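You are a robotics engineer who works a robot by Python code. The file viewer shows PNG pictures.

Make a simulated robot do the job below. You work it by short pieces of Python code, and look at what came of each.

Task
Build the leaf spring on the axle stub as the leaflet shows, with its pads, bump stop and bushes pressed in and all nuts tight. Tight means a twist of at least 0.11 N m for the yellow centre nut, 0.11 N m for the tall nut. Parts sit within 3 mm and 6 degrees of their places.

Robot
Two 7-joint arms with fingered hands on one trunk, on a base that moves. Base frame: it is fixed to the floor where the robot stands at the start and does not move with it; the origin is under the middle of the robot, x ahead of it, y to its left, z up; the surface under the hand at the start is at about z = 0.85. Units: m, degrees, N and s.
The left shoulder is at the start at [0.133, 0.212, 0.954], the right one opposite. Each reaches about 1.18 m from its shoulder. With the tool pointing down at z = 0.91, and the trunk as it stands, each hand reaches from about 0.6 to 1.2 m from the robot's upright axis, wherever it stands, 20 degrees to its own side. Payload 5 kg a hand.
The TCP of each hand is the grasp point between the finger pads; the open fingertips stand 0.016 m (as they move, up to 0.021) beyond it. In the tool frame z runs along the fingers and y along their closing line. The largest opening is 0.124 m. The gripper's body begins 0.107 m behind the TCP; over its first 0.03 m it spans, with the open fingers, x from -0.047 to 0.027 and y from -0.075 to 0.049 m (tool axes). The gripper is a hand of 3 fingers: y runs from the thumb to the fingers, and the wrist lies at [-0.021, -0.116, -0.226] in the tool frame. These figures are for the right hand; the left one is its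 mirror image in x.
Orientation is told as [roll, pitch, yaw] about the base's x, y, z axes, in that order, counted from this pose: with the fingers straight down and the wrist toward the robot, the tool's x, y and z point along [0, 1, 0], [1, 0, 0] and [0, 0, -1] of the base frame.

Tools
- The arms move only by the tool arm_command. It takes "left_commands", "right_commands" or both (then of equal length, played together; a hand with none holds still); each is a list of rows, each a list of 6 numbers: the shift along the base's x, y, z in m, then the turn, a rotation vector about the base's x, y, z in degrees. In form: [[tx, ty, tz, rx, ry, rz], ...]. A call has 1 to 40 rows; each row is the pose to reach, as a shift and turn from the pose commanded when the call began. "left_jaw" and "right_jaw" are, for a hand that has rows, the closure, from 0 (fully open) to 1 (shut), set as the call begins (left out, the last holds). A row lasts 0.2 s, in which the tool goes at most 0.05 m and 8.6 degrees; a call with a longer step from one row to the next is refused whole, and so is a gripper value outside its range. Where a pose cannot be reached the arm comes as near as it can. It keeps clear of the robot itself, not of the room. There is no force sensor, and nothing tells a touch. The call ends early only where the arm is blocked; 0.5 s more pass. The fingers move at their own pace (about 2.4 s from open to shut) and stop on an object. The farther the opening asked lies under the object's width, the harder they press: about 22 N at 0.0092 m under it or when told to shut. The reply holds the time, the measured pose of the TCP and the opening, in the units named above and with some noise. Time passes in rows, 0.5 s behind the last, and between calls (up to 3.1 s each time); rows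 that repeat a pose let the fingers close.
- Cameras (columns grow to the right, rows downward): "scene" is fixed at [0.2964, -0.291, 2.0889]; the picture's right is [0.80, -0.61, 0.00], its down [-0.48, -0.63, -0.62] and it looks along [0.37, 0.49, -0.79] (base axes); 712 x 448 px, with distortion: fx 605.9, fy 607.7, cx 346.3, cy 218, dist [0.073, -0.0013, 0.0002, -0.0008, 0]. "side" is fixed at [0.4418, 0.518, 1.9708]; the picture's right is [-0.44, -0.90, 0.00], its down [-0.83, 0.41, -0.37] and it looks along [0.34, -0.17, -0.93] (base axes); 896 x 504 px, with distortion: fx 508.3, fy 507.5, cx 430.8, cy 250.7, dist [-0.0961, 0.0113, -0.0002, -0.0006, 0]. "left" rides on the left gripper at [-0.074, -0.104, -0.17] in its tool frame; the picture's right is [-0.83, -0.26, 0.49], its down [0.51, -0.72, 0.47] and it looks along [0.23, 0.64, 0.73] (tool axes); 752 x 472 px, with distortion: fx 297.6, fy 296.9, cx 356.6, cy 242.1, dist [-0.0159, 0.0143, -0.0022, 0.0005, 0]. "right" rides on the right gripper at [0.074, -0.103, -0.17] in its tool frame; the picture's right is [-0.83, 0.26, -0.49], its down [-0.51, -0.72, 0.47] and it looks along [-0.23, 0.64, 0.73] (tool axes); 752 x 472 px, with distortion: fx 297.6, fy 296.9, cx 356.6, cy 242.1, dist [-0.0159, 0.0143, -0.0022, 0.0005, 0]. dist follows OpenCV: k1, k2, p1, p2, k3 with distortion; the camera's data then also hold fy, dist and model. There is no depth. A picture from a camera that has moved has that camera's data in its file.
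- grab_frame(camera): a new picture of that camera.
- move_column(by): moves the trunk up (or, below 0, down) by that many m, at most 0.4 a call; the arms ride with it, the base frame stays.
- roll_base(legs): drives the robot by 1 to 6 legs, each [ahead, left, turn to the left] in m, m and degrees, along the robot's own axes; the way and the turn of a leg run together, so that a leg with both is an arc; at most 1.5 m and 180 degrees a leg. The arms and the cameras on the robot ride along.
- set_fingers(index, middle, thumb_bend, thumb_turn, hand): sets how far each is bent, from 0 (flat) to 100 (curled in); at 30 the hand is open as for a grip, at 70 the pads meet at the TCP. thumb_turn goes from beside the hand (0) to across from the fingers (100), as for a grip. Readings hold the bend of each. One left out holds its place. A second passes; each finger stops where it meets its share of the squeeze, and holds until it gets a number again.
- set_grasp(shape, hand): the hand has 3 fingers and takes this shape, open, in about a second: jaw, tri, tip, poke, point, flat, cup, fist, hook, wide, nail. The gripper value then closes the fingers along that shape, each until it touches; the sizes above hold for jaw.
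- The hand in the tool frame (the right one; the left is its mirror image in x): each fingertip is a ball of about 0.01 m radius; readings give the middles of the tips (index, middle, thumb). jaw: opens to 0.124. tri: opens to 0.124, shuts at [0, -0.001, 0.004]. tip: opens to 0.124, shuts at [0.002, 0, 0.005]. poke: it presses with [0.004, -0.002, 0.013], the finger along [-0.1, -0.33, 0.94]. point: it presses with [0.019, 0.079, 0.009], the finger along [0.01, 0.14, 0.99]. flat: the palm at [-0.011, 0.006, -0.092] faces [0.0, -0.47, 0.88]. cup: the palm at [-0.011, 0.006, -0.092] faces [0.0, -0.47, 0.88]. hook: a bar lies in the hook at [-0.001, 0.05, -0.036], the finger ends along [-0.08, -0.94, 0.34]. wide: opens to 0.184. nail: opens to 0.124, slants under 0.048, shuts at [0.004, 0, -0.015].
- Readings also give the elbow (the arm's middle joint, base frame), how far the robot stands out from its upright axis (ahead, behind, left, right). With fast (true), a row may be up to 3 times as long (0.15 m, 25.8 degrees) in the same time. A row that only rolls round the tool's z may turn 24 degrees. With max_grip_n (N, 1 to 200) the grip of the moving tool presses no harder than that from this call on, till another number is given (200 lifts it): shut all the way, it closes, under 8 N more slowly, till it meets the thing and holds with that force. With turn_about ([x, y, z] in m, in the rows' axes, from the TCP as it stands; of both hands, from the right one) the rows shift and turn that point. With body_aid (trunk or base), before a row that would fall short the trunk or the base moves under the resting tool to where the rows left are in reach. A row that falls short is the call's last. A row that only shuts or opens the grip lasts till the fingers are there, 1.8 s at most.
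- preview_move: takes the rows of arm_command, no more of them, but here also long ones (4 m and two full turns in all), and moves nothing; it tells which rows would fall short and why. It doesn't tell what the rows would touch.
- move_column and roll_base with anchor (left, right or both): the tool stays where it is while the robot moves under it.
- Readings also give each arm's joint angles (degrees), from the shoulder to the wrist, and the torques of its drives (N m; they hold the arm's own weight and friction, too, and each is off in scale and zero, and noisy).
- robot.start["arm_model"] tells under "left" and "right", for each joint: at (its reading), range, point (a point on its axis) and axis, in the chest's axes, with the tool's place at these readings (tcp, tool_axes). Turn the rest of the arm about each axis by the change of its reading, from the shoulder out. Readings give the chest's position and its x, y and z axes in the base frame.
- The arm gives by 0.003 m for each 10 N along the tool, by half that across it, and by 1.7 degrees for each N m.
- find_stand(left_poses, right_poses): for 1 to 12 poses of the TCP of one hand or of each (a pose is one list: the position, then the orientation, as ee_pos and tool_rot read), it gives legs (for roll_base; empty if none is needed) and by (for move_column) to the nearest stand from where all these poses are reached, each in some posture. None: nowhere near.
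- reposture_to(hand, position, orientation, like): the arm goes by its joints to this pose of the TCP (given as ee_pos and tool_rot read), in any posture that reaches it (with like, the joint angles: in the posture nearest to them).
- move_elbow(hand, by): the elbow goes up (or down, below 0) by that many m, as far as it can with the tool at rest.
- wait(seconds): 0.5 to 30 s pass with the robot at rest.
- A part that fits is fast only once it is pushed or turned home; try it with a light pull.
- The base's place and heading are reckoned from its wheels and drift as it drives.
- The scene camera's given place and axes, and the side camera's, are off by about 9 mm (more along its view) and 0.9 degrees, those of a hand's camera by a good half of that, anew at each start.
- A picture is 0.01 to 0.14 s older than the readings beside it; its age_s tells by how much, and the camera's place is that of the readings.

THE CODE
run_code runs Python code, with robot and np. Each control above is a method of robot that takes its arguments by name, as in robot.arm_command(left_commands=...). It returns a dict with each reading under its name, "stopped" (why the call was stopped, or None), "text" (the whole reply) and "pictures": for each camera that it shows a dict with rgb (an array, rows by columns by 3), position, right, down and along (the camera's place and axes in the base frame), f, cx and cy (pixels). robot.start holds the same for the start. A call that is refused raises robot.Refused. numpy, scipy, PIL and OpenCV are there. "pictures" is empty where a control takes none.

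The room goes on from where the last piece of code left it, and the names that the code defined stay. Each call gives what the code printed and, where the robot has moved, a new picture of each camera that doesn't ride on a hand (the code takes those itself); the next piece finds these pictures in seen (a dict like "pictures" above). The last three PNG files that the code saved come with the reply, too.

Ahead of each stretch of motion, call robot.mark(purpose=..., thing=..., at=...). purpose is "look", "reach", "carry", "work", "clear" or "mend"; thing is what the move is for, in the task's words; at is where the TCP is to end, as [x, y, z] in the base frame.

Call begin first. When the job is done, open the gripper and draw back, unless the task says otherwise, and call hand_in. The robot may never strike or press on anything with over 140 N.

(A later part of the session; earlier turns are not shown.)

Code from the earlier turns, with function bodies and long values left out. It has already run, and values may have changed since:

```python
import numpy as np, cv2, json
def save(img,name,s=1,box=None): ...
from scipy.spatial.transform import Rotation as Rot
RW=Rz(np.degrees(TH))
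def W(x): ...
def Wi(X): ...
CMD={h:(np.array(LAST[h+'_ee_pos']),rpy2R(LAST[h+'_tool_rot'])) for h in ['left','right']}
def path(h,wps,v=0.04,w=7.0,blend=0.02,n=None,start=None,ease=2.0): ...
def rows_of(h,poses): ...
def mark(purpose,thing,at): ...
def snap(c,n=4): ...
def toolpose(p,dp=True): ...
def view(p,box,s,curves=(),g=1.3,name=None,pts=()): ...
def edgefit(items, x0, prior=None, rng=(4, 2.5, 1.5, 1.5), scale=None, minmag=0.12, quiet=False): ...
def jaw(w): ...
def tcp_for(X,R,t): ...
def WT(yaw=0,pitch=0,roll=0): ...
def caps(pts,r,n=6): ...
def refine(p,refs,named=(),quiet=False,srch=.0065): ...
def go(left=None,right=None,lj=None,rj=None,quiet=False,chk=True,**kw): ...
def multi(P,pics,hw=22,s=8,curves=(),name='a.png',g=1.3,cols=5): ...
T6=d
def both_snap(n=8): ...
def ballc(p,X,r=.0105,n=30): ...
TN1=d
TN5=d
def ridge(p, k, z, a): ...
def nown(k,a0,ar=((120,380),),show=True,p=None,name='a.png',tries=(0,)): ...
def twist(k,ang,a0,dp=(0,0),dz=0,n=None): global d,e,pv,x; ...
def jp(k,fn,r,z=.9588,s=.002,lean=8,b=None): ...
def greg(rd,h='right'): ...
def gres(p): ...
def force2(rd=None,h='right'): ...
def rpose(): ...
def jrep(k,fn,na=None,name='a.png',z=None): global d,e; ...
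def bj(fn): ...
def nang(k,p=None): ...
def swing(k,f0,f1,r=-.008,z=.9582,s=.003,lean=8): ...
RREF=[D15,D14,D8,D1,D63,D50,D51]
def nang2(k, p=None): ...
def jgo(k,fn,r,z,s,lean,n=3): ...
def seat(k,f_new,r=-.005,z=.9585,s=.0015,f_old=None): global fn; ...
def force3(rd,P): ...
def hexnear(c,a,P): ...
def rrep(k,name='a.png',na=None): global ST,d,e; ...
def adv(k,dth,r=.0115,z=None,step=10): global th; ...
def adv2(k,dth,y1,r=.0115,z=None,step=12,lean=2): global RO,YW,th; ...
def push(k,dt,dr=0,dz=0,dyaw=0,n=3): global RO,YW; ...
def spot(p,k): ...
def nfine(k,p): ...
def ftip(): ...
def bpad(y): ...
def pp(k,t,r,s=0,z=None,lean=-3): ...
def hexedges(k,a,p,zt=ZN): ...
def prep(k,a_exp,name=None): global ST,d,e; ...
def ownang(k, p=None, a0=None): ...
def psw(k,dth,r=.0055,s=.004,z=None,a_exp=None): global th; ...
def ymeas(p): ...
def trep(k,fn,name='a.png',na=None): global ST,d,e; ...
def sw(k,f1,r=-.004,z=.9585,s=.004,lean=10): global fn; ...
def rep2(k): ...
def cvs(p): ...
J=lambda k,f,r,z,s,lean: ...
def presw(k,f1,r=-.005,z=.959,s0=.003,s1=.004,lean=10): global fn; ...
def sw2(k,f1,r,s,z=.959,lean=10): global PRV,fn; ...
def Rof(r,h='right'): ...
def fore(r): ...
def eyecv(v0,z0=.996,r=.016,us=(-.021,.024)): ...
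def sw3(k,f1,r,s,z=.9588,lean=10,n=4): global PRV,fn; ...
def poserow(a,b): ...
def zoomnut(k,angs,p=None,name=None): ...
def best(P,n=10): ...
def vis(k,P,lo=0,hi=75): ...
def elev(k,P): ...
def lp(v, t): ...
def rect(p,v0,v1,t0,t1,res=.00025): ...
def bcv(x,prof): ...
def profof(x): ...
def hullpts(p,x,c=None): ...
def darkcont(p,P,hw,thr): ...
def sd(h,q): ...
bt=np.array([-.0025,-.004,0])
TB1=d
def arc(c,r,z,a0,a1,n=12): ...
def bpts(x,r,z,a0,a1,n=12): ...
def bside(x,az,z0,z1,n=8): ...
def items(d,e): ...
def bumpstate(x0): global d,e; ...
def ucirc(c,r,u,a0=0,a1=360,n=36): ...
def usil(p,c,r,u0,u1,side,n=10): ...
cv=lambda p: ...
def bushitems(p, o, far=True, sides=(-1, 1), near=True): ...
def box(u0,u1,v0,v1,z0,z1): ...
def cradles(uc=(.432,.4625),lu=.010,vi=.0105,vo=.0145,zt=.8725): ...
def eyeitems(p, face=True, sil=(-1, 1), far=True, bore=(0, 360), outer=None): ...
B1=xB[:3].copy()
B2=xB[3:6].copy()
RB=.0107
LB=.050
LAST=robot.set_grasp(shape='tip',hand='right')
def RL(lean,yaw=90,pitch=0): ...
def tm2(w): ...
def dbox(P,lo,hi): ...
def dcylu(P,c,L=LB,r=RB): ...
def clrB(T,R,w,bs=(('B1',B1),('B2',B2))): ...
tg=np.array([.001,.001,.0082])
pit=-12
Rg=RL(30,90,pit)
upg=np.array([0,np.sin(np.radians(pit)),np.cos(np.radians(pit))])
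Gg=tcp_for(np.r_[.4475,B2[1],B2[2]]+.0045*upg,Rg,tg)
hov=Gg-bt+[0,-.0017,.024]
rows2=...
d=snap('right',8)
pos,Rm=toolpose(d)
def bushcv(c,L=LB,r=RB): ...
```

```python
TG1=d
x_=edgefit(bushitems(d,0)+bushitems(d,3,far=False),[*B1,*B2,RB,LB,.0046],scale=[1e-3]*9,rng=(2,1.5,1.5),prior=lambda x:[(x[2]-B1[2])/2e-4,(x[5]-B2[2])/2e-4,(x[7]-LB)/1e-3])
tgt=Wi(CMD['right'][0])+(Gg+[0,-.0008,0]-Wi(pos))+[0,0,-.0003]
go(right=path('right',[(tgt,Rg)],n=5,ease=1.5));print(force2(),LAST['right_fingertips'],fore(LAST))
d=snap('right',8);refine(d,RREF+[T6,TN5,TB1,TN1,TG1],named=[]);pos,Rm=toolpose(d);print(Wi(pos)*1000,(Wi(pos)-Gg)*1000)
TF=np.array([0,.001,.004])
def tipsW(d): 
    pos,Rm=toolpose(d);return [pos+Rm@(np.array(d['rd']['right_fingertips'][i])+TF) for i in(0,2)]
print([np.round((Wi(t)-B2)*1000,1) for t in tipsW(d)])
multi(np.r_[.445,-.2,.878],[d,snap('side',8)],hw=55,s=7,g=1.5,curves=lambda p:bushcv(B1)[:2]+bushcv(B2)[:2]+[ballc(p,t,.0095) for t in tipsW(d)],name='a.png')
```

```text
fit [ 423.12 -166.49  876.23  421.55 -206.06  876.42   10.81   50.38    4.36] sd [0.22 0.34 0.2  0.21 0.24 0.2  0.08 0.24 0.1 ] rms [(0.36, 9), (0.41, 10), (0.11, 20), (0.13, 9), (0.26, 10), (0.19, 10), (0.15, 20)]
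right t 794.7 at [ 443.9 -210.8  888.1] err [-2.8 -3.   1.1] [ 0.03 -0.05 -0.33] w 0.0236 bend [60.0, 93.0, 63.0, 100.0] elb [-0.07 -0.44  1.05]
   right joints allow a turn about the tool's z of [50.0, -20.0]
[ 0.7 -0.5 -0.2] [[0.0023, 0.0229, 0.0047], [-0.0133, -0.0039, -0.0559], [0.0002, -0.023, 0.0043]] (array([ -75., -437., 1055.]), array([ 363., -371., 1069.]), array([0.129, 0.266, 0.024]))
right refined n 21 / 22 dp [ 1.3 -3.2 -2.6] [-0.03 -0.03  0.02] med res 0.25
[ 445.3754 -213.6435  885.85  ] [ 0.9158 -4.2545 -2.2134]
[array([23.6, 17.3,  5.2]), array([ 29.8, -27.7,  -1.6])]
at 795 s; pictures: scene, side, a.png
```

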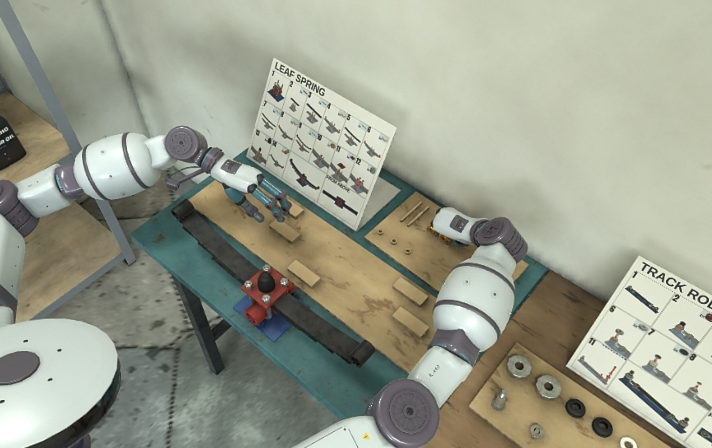

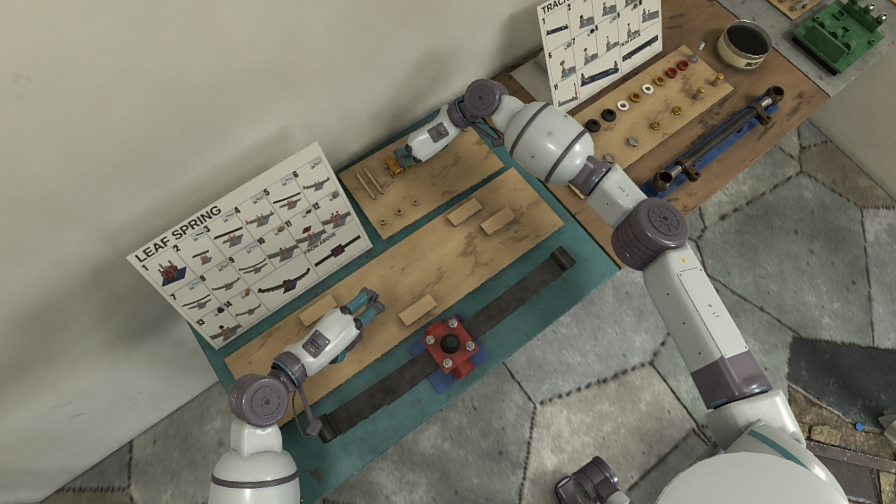

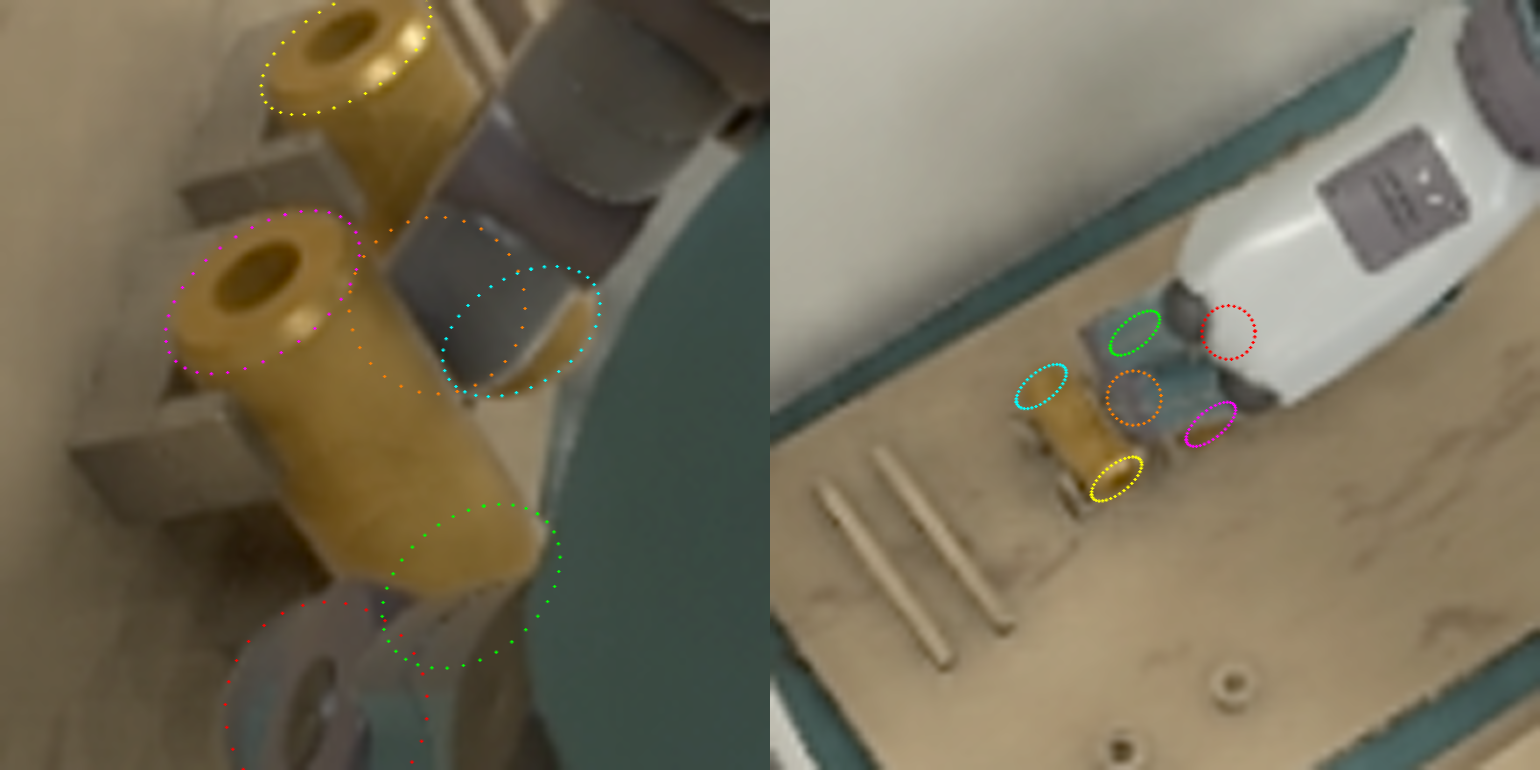

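```python
def square(R):
    l=RW.T@R@np.array([.0023,.039,.0008]);l/=np.linalg.norm(l);l2=l*[0,1,1];l2/=np.linalg.norm(l2);ax=np.cross(l,l2)
    return RW@Rot.from_rotvec(ax/np.linalg.norm(ax)*np.arcsin(np.linalg.norm(ax))).as_matrix()@RW.T@R
Rg2=square(Rg);print(np.degrees(Rot.from_matrix(Rg2@Rg.T).as_rotvec())@RW)
Gg=tcp_for(np.r_[.4472,B2[1],B2[2]]+.0040*upg,Rg2,tg)
tgt=Wi(CMD['right'][0])+(Gg-Wi(pos))+[0,.0003,.0002];print((tgt-Wi(CMD['right'][0]))*1000)
go(right=path('right',[(tgt,Rg2)],n=3,ease=1),quiet=True);print(force2(),LAST['right_fingertips'])
d=snap('right',8);refine(d,RREF+[T6,TN5,TB1,TN1,TG1],named=[]);pos,Rm=toolpose(d);print((Wi(pos)-Gg)*1000)
tp=[(Wi(t)-B2)*1000 for t in tipsW(d)];print(np.round(tp,1))
if abs(tp[0][1]+tp[1][1])<5 and abs(tp[0][0]-tp[1][0])<3:
    go(right=[CMD['right']],rj=jaw(.006));print(force2(),LAST['right_fingertips'])
    d=snap('right',8);refine(d,RREF+[T6,TN5,TB1,TN1,TG1],named=[]);pos,Rm=toolpose(d);print(np.round([(Wi(t)-B2)*1000 for t in tipsW(d)],1))
multi(np.r_[.445,-.2,.878],[d,snap('side',8)],hw=55,s=7,g=1.5,curves=lambda p:bushcv(B1)[:2]+bushcv(B2)[:2]+[ballc(p,t,.0095) for t in tipsW(d)],name='a.png')
```

```text
[-0.      1.1179 -8.2453]
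[-1.4273  5.112   1.9859]
[ 0.5 -0.1  0.3] [[0.0015, 0.0209, 0.0048], [-0.0133, -0.0039, -0.0559], [0.0002, -0.023, 0.0043]]
right refined n 20 / 21 dp [ 1.  -3.6 -2.6] [-0.07 -0.03  0.02] med res 0.28
[-0.5087  1.0541  0.1138]
[[ 25.8  20.9   7.1]
 [ 24.9 -22.4   0.2]]
right t 796.9 at [ 442.4 -204.8  890.7] err [-2.9 -2.1  1.7] [ 0.08 -0.28 -0.02] w 0.0143 bend [65.0, 97.0, 65.0, 100.0] elb [-0.08 -0.46  1.06]
   right joints allow a turn about the tool's z of [30.0, -30.0]
[ 0.1 -0.3 -0.6] [[0.003, 0.0158, 0.0047], [-0.0127, -0.0048, -0.0634], [0.0005, -0.0155, 0.0029]]
right refined n 23 / 25 dp [ 1.1 -1.8 -2.1] [-0.12  0.01 -0.03] med res 0.2
[[ 24.3  15.7   5.5]
 [ 24.3 -15.6   2.5]]
at 797 s; pictures: scene, side, a.png
```

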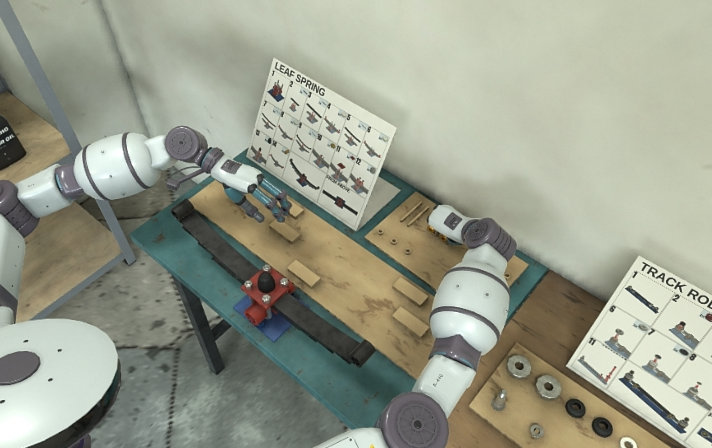

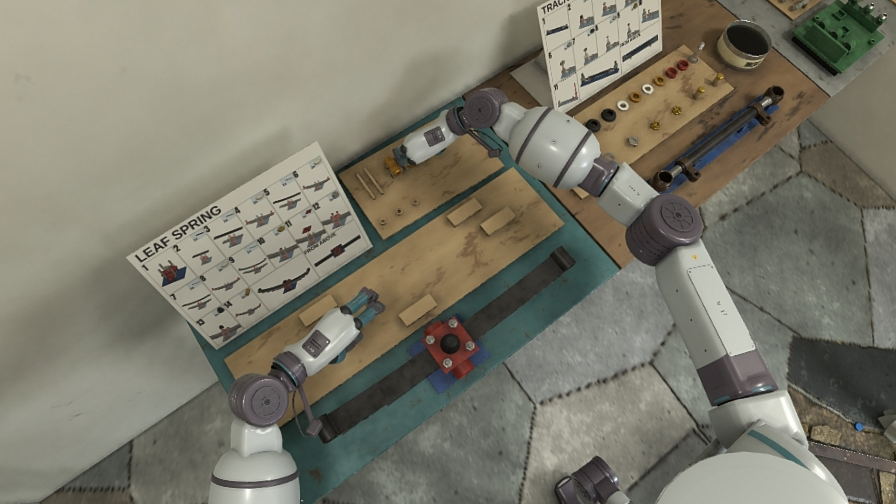

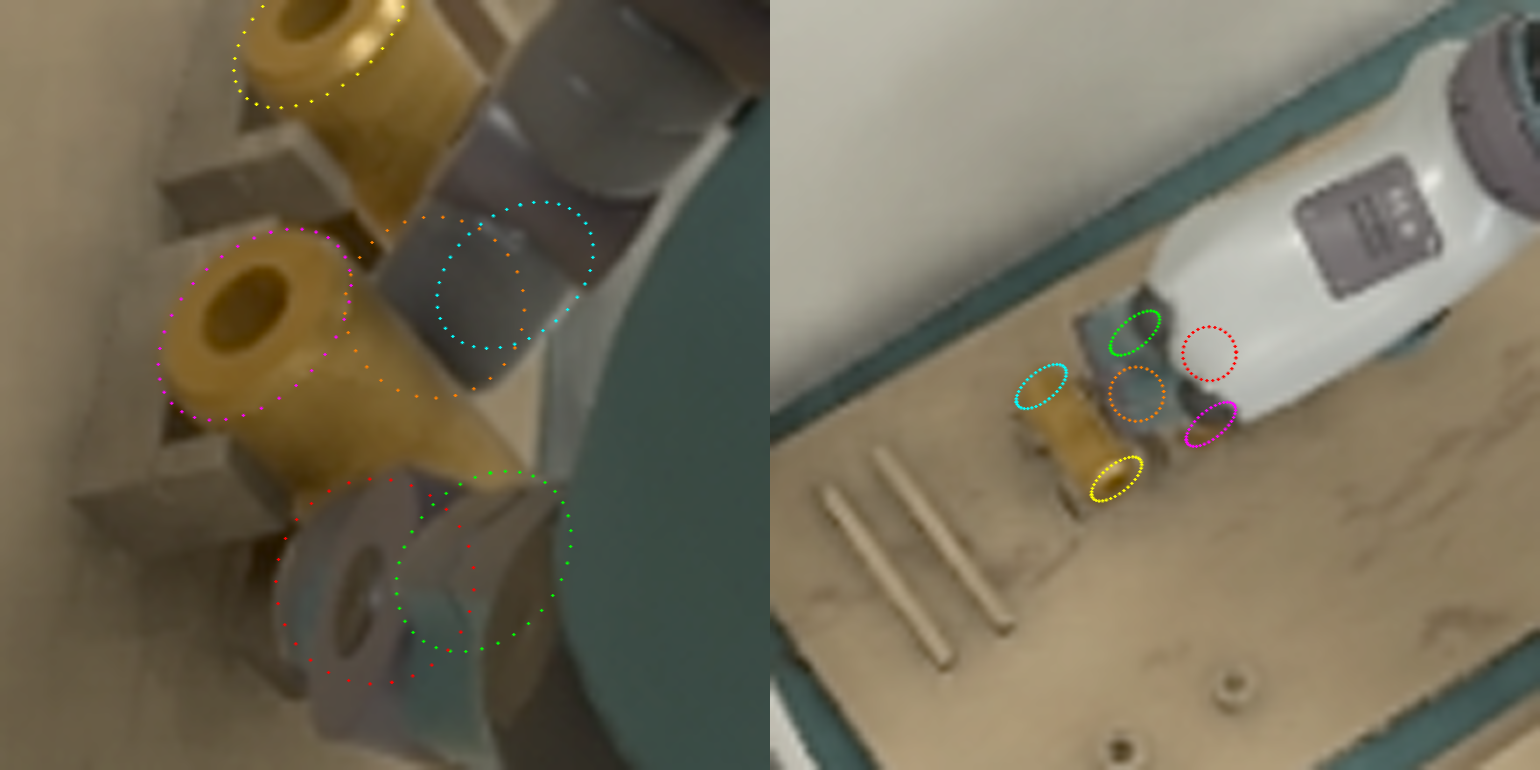

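```python
TG2=d;pos0,Rm0=toolpose(d)
EyR=np.array([-.024,-.290,.994])
mark('carry','right bush',EyR+[-.012,0,.012])
c0=Wi(CMD['right'][0])
go(right=path('right',[(c0+[0,-.001,.014],Rg2)],n=3,ease=1));print(force2(),LAST['right_fingertips'])
d=snap('right',8);refine(d,RREF+[T6,TN5,TB1,TN1,TG1],named=[]);pos,Rm=toolpose(d)
def carried(X): return pos+(X-pos0)@Rm0@Rm.T
a=multi(np.r_[.44,-.2,.878],[TG2],hw=55,s=7,g=1.5,curves=bushcv(B2),name=None)
b=multi(Wi(carried(W(np.r_[.44,-.2,.878]))),[d],hw=55,s=7,g=1.5,curves=[carried(c) for c in bushcv(B2)],name=None);save(np.hstack([a,b]),'a.png')
```

```text
right t 798.1 at [ 443.1 -205.9  901.8] err [-2.2 -2.1 -1.2] [ 0.08 -0.18 -0.01] w 0.013 bend [66.0, 100.0, 65.0, 100.0] elb [-0.09 -0.47  1.06]
   right joints allow a turn about the tool's z of [30.0, -30.0]
[0.3 0.1 2. ] [[0.0028, 0.0147, 0.0042], [-0.013, -0.0019, -0.071], [0.0006, -0.0167, 0.0025]]
right refined n 21 / 22 dp [ 1.8 -2.1 -2.6] [-0.08 -0.03  0.01] med res 0.19
at 798 s; pictures: scene, side, a.png
```

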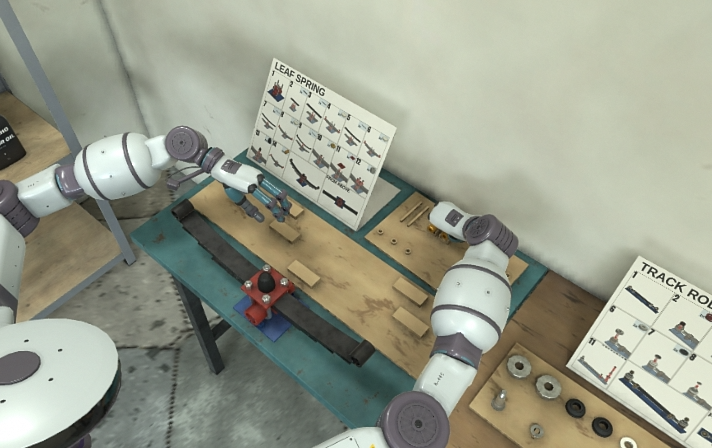

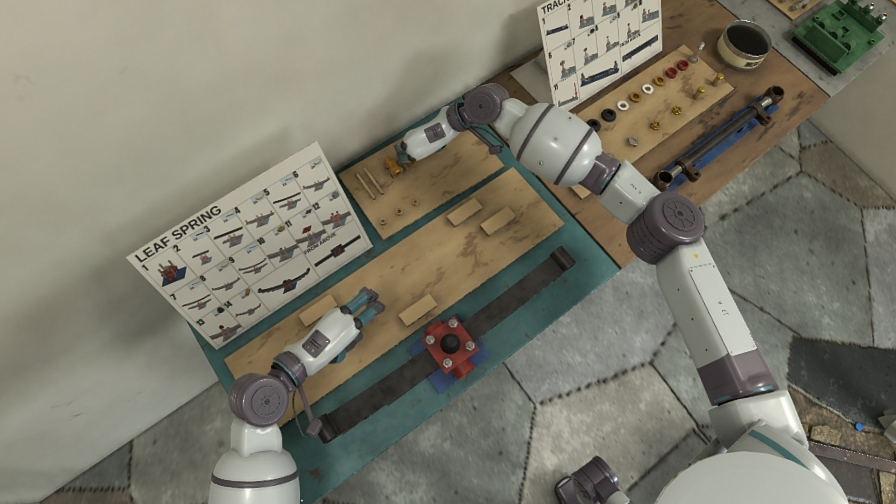

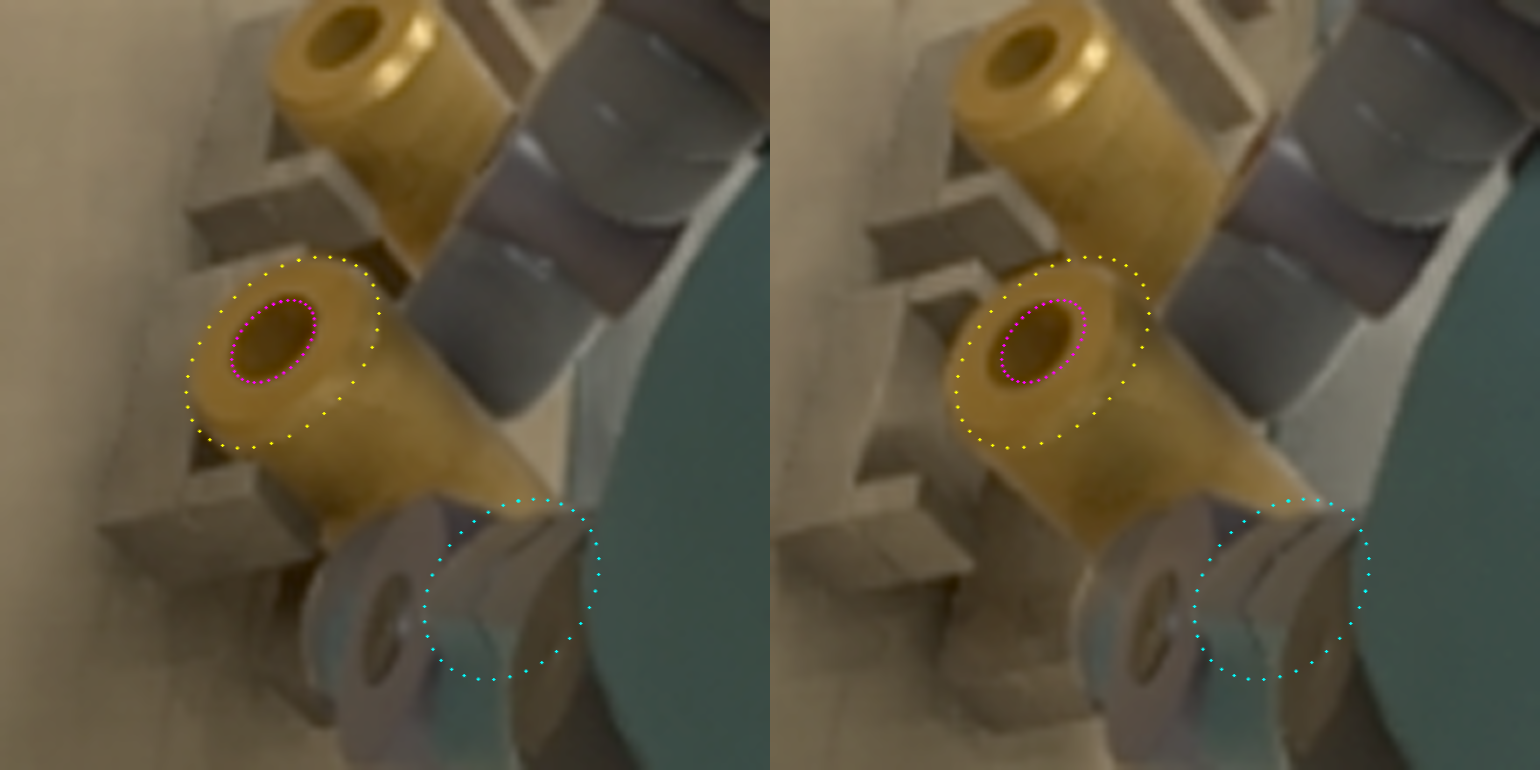

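```python
TG3=d
tN=Rm0.T@(W(B2)-pos0)+[0,-.0011,0];aN=Rm0.T@RW@[1,0,0];print(tN*1000,aN)   # near end and axis in the tool frame
print('camera',np.round(RW.T@Rg2@[.074,-.103,-.17],3),'wrist',np.round(RW.T@Rg2@[-.021,-.116,-.226],3))
be=np.array([-.0025,-.004,-.001])
pre=tcp_for(EyR+[-.013-LB,0,0],Rg2,tN)-be
c0=Wi(CMD['right'][0])
rows=path('right',[(c0+[-.01,-.003,.05],Rg2),(np.r_[.20,-.25,1.03],Rg2),(pre+[.05,0,.055],Rg2),(pre+[0,0,.042],Rg2)],v=.04,blend=.04,ease=3)
print(len(rows));go(right=rows);print(fore(LAST),LAST['right_joint angles'],LAST['right_fingertips'])
d,e=both_snap();pos,Rm=toolpose(d);print(Wi(pos)*1000,(pos-CMD['right'][0])@RW*1000)
def held(d,t=None,a=None):
    pos,Rm=toolpose(d);c=pos+Rm@(tN if t is None else t);ax=Rm@(aN if a is None else a);return c,ax
def cylcv(c,ax,L=LB,r=RB,rb=.0046):
    n1=np.cross(ax,[0,0,1.]);n1/=np.linalg.norm(n1);n2=np.cross(ax,n1);t=np.linspace(0,2*np.pi,36)[:,None];C=np.cos(t)*n1+np.sin(t)*n2
    return [c+.0015*ax+r*C,c+(L-.0015)*ax+r*C,c+rb*C]
ecv=lambda E:[ucirc(E[1:],.016,E[0]),ucirc(E[1:],.0113,E[0]),ucirc(E[1:],.016,E[0]+.045)]
save(view(d,(0,0,752,472),2,cylcv(*held(d))+ecv(EyR)),'a.png')
multi(EyR+[-.02,0,.02],[e,snap('side',8),snap('scene',8)],hw=45,s=6,g=1.6,curves=cylcv(*held(d))+ecv(EyR),name='b.png')
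```

```text
[24.6834 -1.6757 -0.9521] [-0.8641  0.0392  0.5017]
camera [-0.153 -0.115  0.091] wrist [-0.099 -0.148  0.183]
18
right t 802.4 at [ -64.7 -290.6 1048.9] err [-2.1 -3.2  0.5] [ 0.08 -0.28 -0.02] w 0.0031 bend [66.0, 93.0, 69.0, 100.0] elb [-0.46 -0.75  1.12]
   right joints allow a turn about the tool's z of [30.0, -170.0]
(array([-460., -750., 1118.]), array([-165., -438., 1231.]), array([ 0.297,  1.   , -0.021])) [131.2, 86.3, -75.7, 135.7, 113.2, -49.1, -46.2] [[0.0026, 0.0123, 0.0066], [-0.013, -0.0042, -0.056], [-0.0008, -0.0129, 0.0043]]
right refined n 16 / 16 dp [-1.7 -6.2 -0.9] [-0.06  0.04  0.19] med res 0.12
left refined n 47 / 49 dp [-0.4  1.1 -1. ] [-0.01  0.04 -0.  ] med res 0.08
[ -67.8604 -295.8931 1049.1316] [-5.2937 -8.5873  0.7208]
at 802 s; pictures: scene, side, a.png, b.png
```

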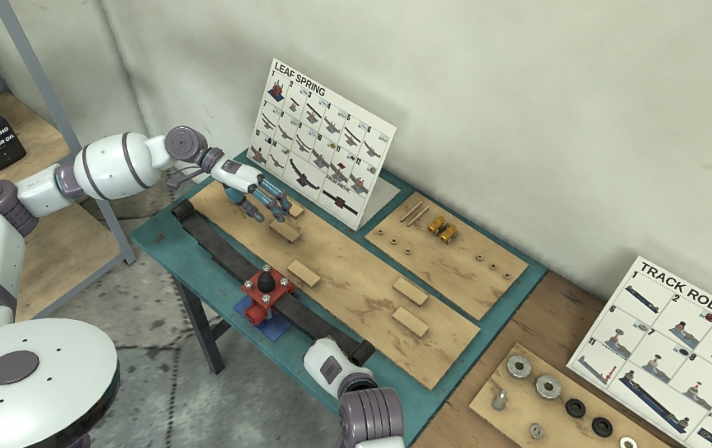

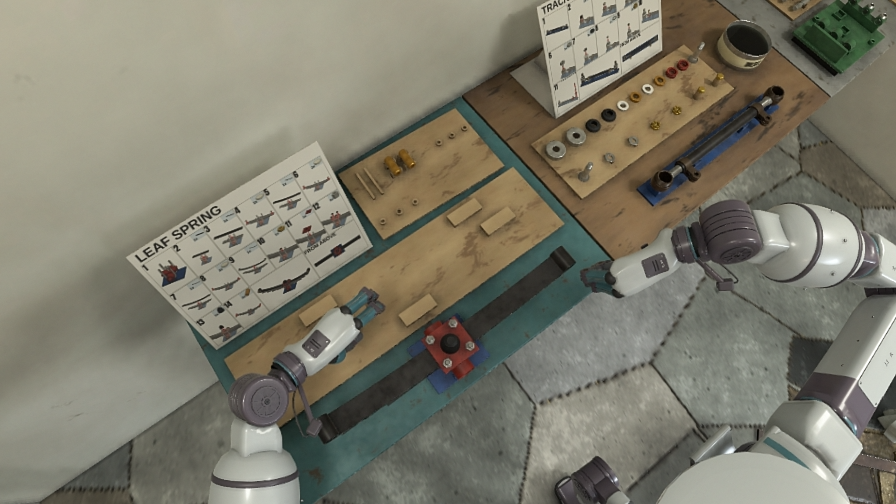

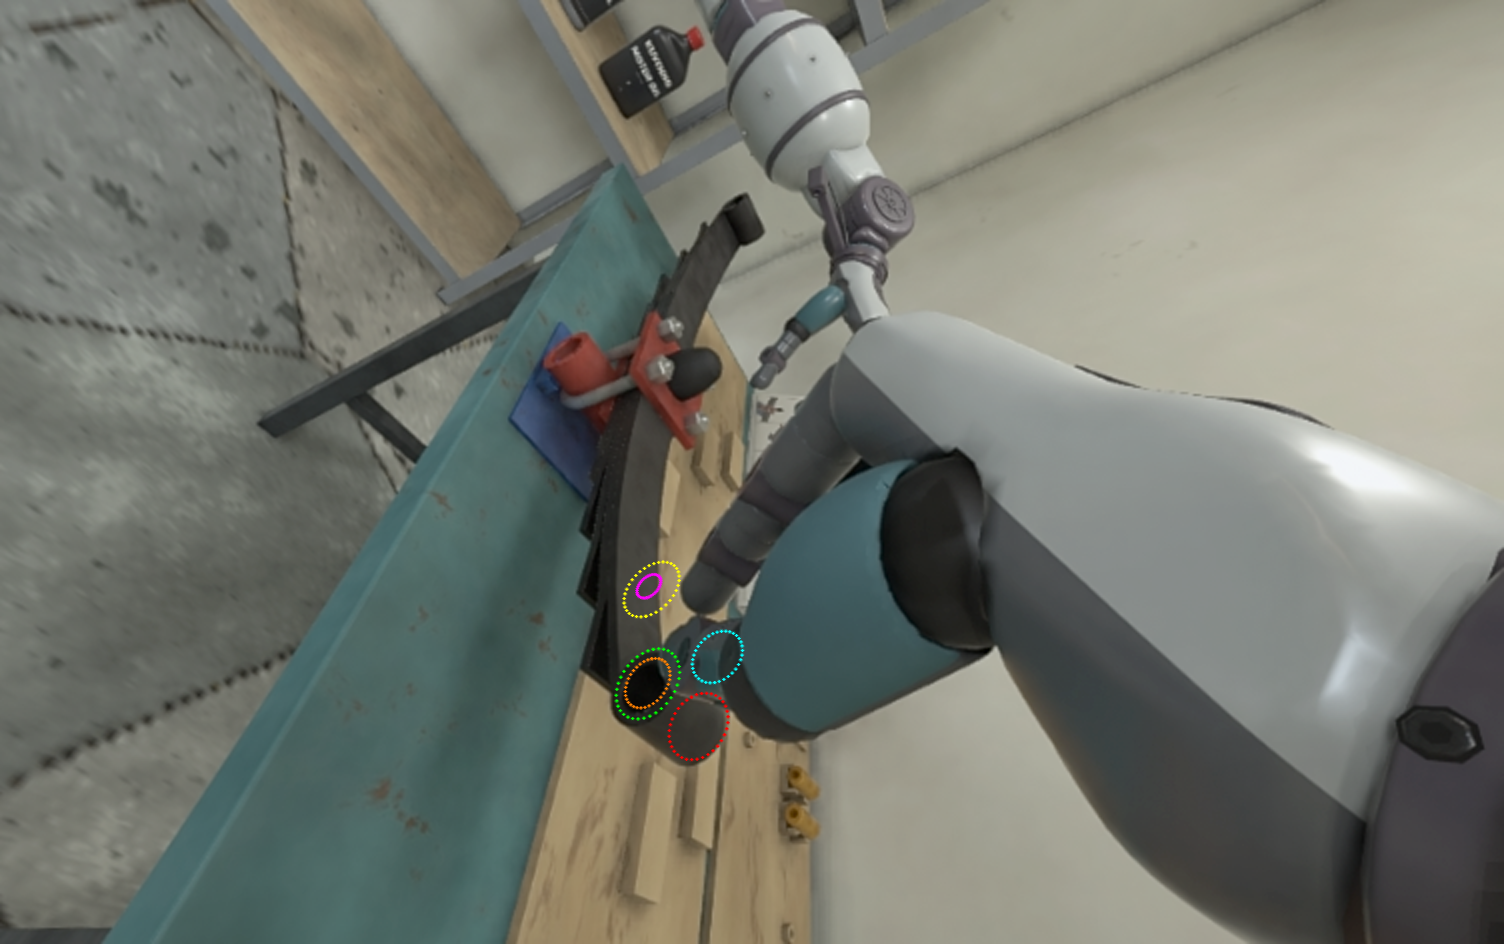

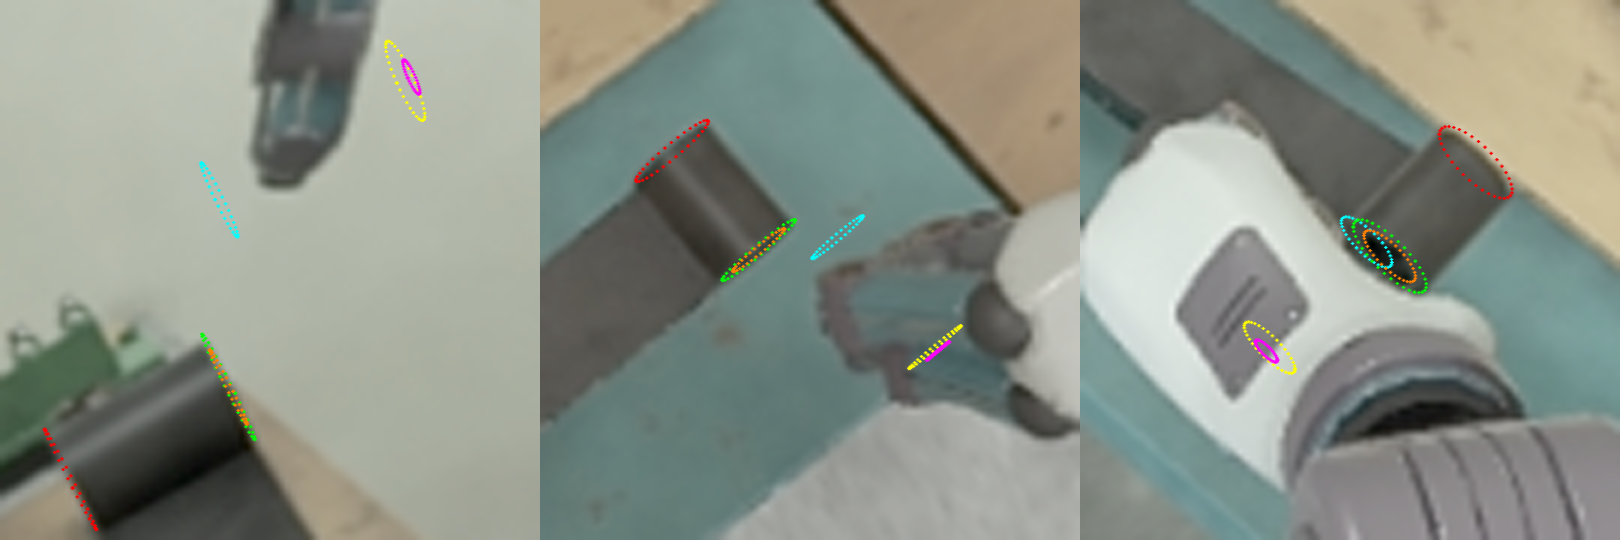

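```python
DE1=d;EE1=e;sN=snap('side',12);cN=snap('scene',12)
a=multi(np.r_[.445,-.186,.876],[d,sN,cN],hw=26,s=10,g=1.2,curves=bushcv(B1)+bushcv(B2),name='a.png')
its=eyeitems(d,sil=(),far=None,bore=(0,360),outer=(130,300))+[(d,lambda x:usil(d,x[1:3],x[3],x[0]+.005,x[0]+.04,-1))]
its+=[(e,lambda x:usil(e,x[1:3],x[3],x[0]+.005,x[0]+.04,1)),(e,lambda x:ucirc(x[1:3],x[3],x[0]+x[5],-50,70,8)),(e,lambda x:ucirc(x[1:3],x[3],x[0],-20,80,8))]
multi(EyR+[.02,0,0],[d,e],hw=45,s=8,g=1.9,curves=lambda p:[f(np.r_[EyR,.016,.0113,.045]) for q,f in its if q is p],name='b.png')
```

```text
at 802 s; pictures: a.png, b.png
```

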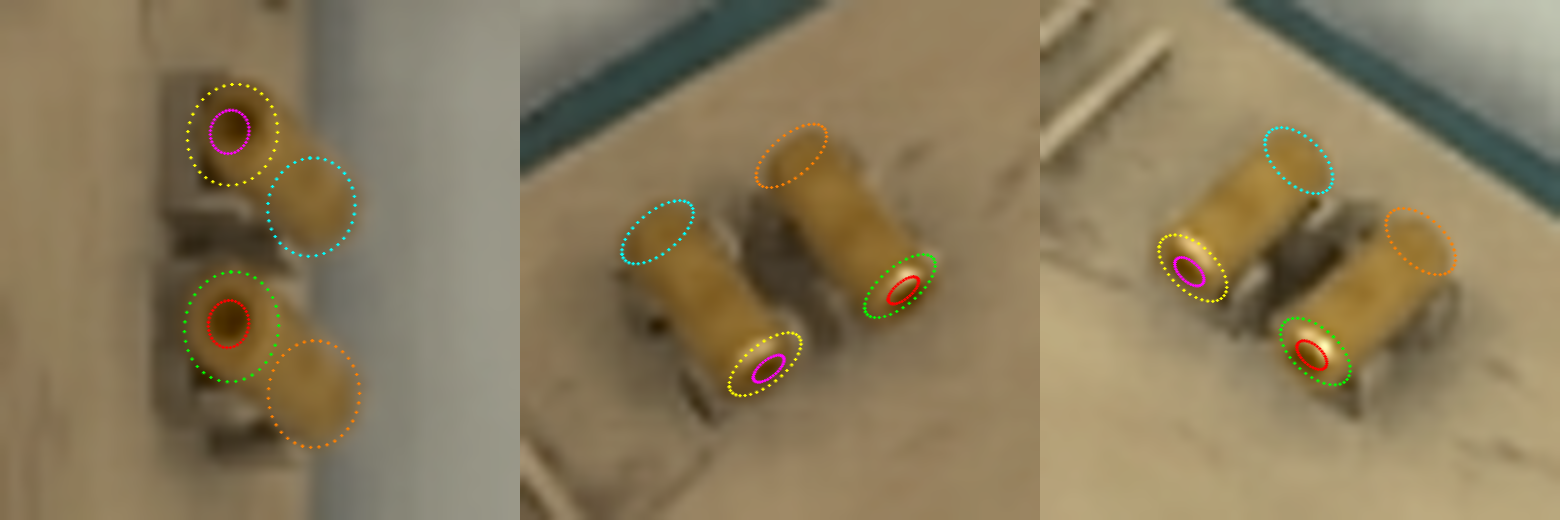

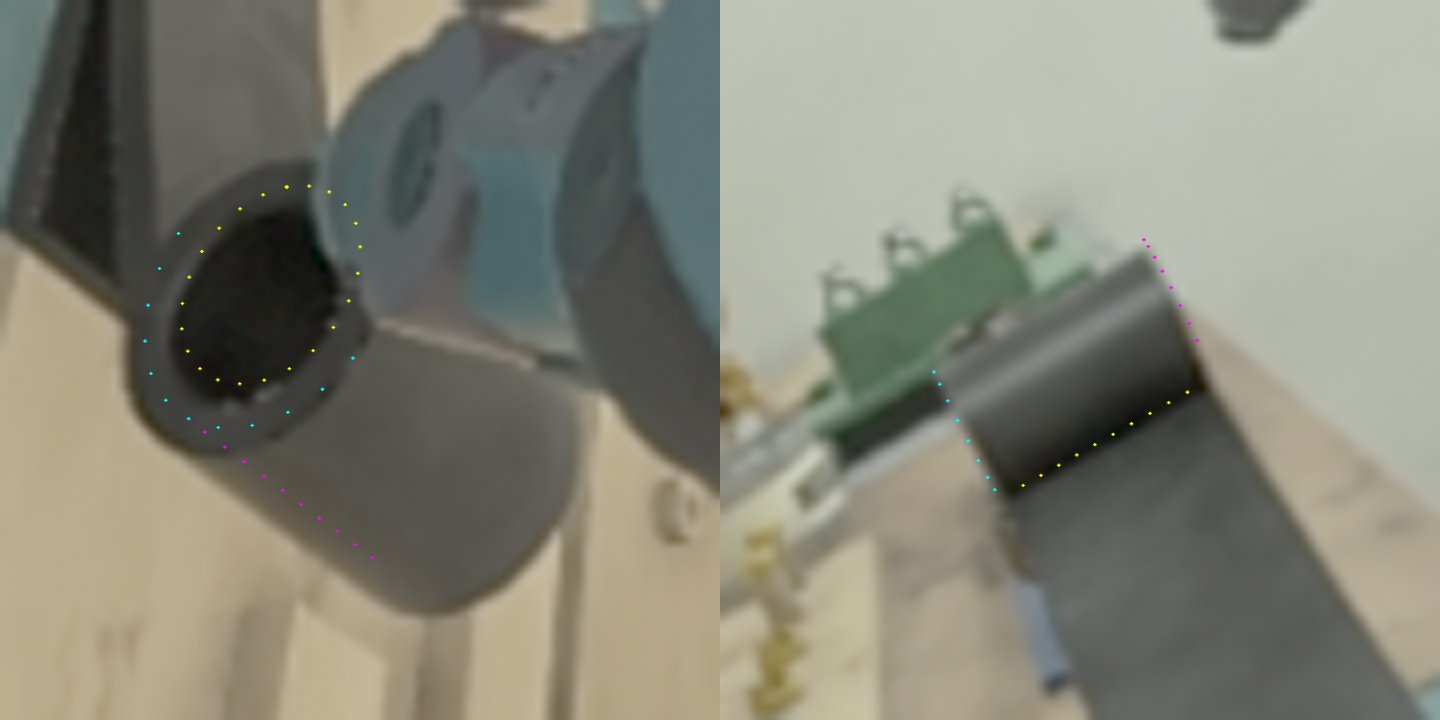

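```python
itsR=lambda d,e:[(d,lambda x:ucirc(x[1:3],x[4],x[0],110,380,24)),(d,lambda x:ucirc(x[1:3],x[3],x[0],150,260,12)),(d,lambda x:usil(d,x[1:3],x[3],x[0]+.005,x[0]+.04,-1)),(d,lambda x:ucirc(x[1:3],x[3],x[0]+x[5],100,210,12)),
 (e,lambda x:usil(e,x[1:3],x[3],x[0]+.005,x[0]+.04,-1)),(e,lambda x:ucirc(x[1:3],x[3],x[0]+x[5],-50,70,8)),(e,lambda x:ucirc(x[1:3],x[3],x[0],-20,80,8))]
its=itsR(d,e)
xeR=edgefit(its,[-.0235,-.2915,.9925,.016,.0113,.045],scale=[1e-3]*6,rng=(3,2,1.5,1.5))
multi(EyR+[.02,0,0],[d,e,sN,cN],hw=45,s=5,g=1.9,curves=lambda p:[f(xeR) for q,f in its if q is p] or ecv(xeR[:3]),name='b.png')
pos,Rm=toolpose(d);T0=[pos+Rm@np.array(d['rd']['right_fingertips'][i]) for i in(0,2)]
multi(Wi(T0[0]),[d,e],hw=30,s=12,g=1.6,curves=lambda p:[ballc(p,t,.0102) for t in T0],name='a.png')
```

```text
fit [ -23.39 -291.91  992.19   16.84   10.82   43.87] sd [0.18 0.18 0.15 0.15 0.11 0.23] rms [(0.13, 24), (0.04, 12), (0.1, 10), (0.06, 12), (1.11, 9), (0.16, 8), (0.1, 8)]
at 802 s; pictures: b.png, a.png
```

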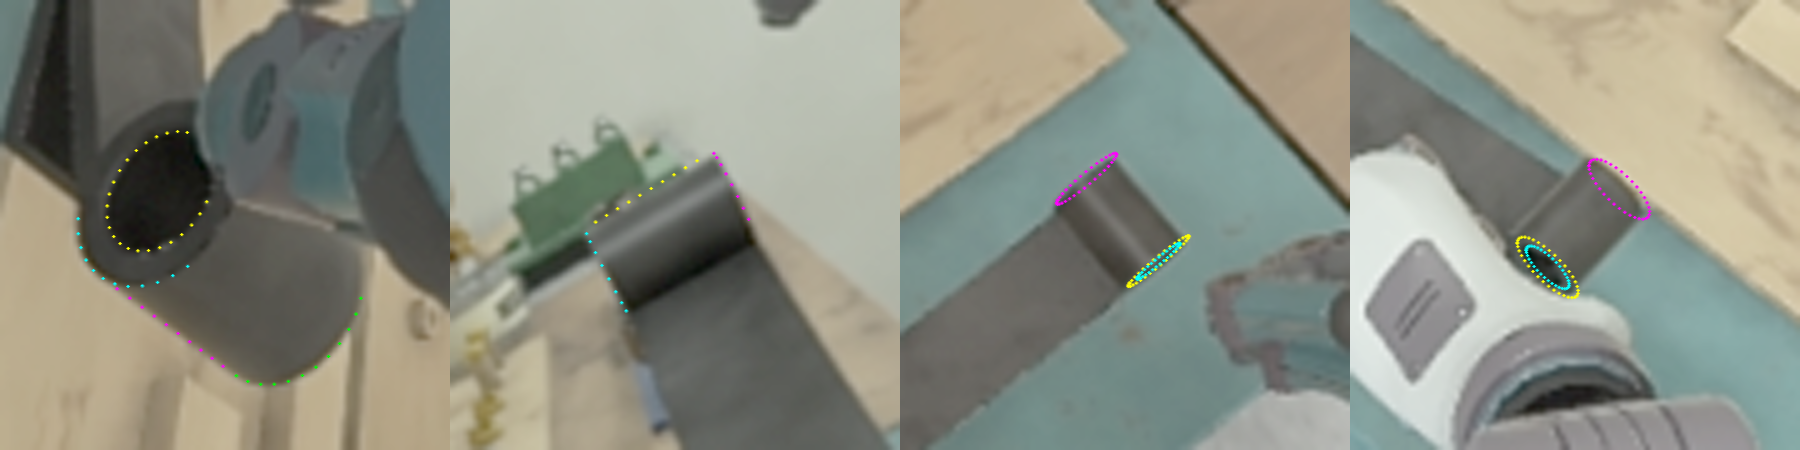

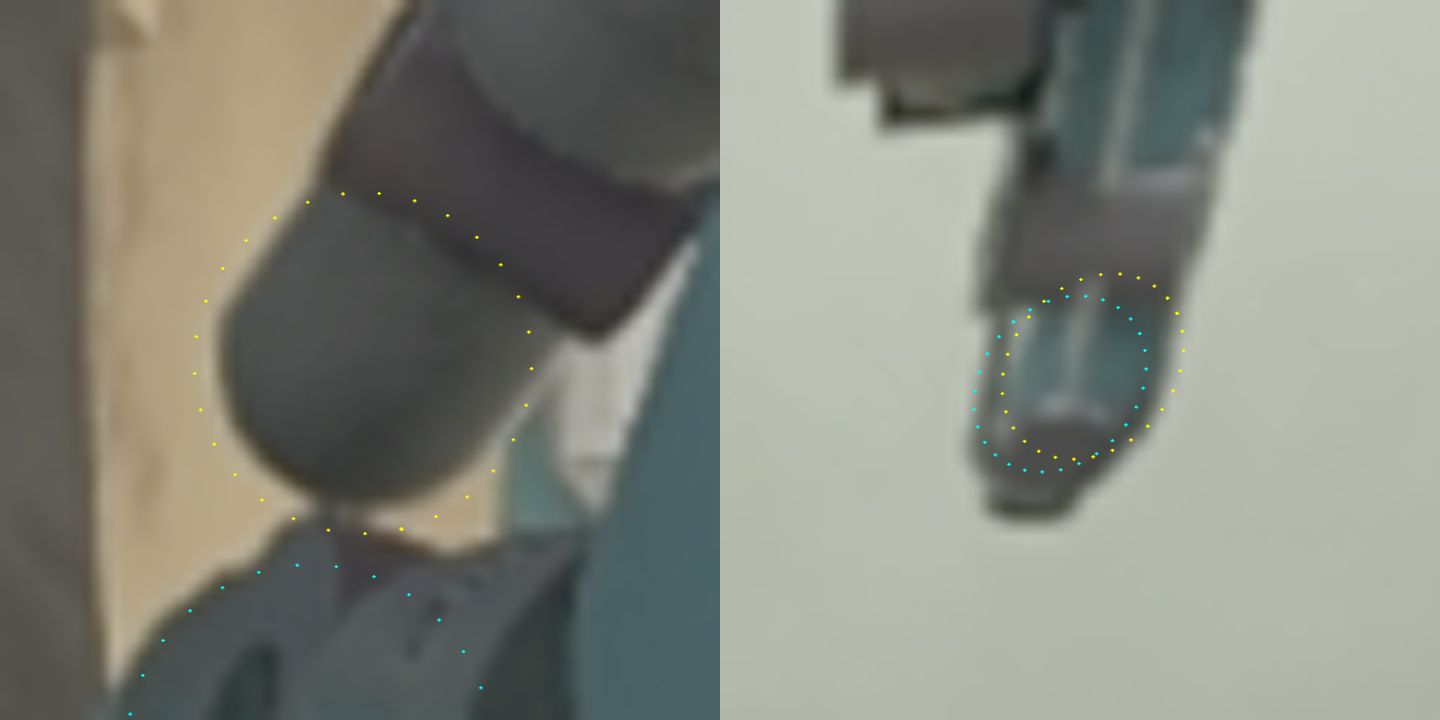

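```python
TF=np.array([0,.0005,.0005]);tg=np.array([.0016,.0005,.0043])
Ru=lambda a:RW@Rot.from_rotvec([np.radians(a),0,0]).as_matrix()@RW.T
Rg3=Ru(7)@Rg2;up3=np.array([0,-np.sin(np.radians(15)),np.cos(np.radians(15))])
Gg=tcp_for(np.r_[.4476,B2[1],B2[2]]+.0022*up3,Rg3,tg);print(Gg)
bt2=np.array([-.0018,-.0035,0])
hov=Gg-bt2+[0,-.0015,.013]
mark('mend','right bush',Gg)
c0=Wi(CMD['right'][0])
rows=path('right',[(c0+[.07,.005,.008],Rg2),(np.r_[.25,-.24,1.02],Rg3),(hov+[-.012,0,.05],Rg3),(hov+[0,0,.02],Rg3),(hov,Rg3)],v=.042,blend=.025,ease=3.5)
print(len(rows));go(right=rows,rj=jaw(.025));print(fore(LAST),LAST['right_joint angles'],LAST['right_fingertips'],force2())
TREF=[T6,TN5,TB1,TN1,TG1,TG2]
d=snap('right',8);refine(d,RREF+TREF,named=[]);pos,Rm=toolpose(d);print((Wi(pos)-Gg)*1000,(pos-CMD['right'][0])@RW*1000)
x_=edgefit(bushitems(d,0,far=False)+bushitems(d,3,far=False),[*B1,*B2,RB,LB,.0046],scale=[1e-3]*9,rng=(3,2,1.5,1.5),prior=lambda x:[(x[2]-B1[2])/2e-4,(x[5]-B2[2])/2e-4,(x[7]-LB)/1e-3])
print(np.round([(Wi(t)-x_[3:6])*1000 for t in tipsW(d)],1))
multi(np.r_[.445,-.2,.878],[d],hw=65,s=7,g=1.5,curves=lambda p:bushcv(x_[:3])[::2]+bushcv(x_[3:6])[::2]+[ballc(p,t,.0102) for t in tipsW(d)],name='a.png')
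```

```text
[ 0.4468 -0.2081  0.8827]
18
right t 806.8 at [ 444.3 -211.1  896. ] err [-4.4 -4.9  0.3] [0.1  0.01 0.1 ] w 0.0205 bend [61.0, 93.0, 63.0, 100.0] elb [-0.09 -0.47  1.05]
   right joints allow a turn about the tool's z of [40.0, -30.0]
(array([ -86., -466., 1046.]), array([ 346., -380., 1059.]), array([0.145, 0.32 , 0.024])) [116.7, 27.8, -74.1, 45.0, 126.6, -54.0, -93.7] [[0.0017, 0.0221, 0.0059], [-0.013, -0.0042, -0.056], [0.0, -0.0227, 0.0043]] [ 0.4 -0.4  0.7]
right refined n 27 / 28 dp [ 0.9 -2.9 -2.9] [-0.08 -0.07  0.06] med res 0.26
[-0.6841 -6.0408 10.7682] [-2.4841 -8.0408 -2.2318]
fit [ 424.04 -162.96  876.31  422.31 -205.45  876.33   11.31   50.      4.46] sd [0.35 0.46 0.23 0.37 0.37 0.23 0.08 1.   0.1 ] rms [(0.21, 10), (0.25, 9), (0.17, 20), (0.6, 8), (0.24, 10), (0.22, 12)]
[[ 26.4  14.7  17.8]
 [ 25.4 -28.7   6.5]]
at 807 s; pictures: scene, side, a.png
```

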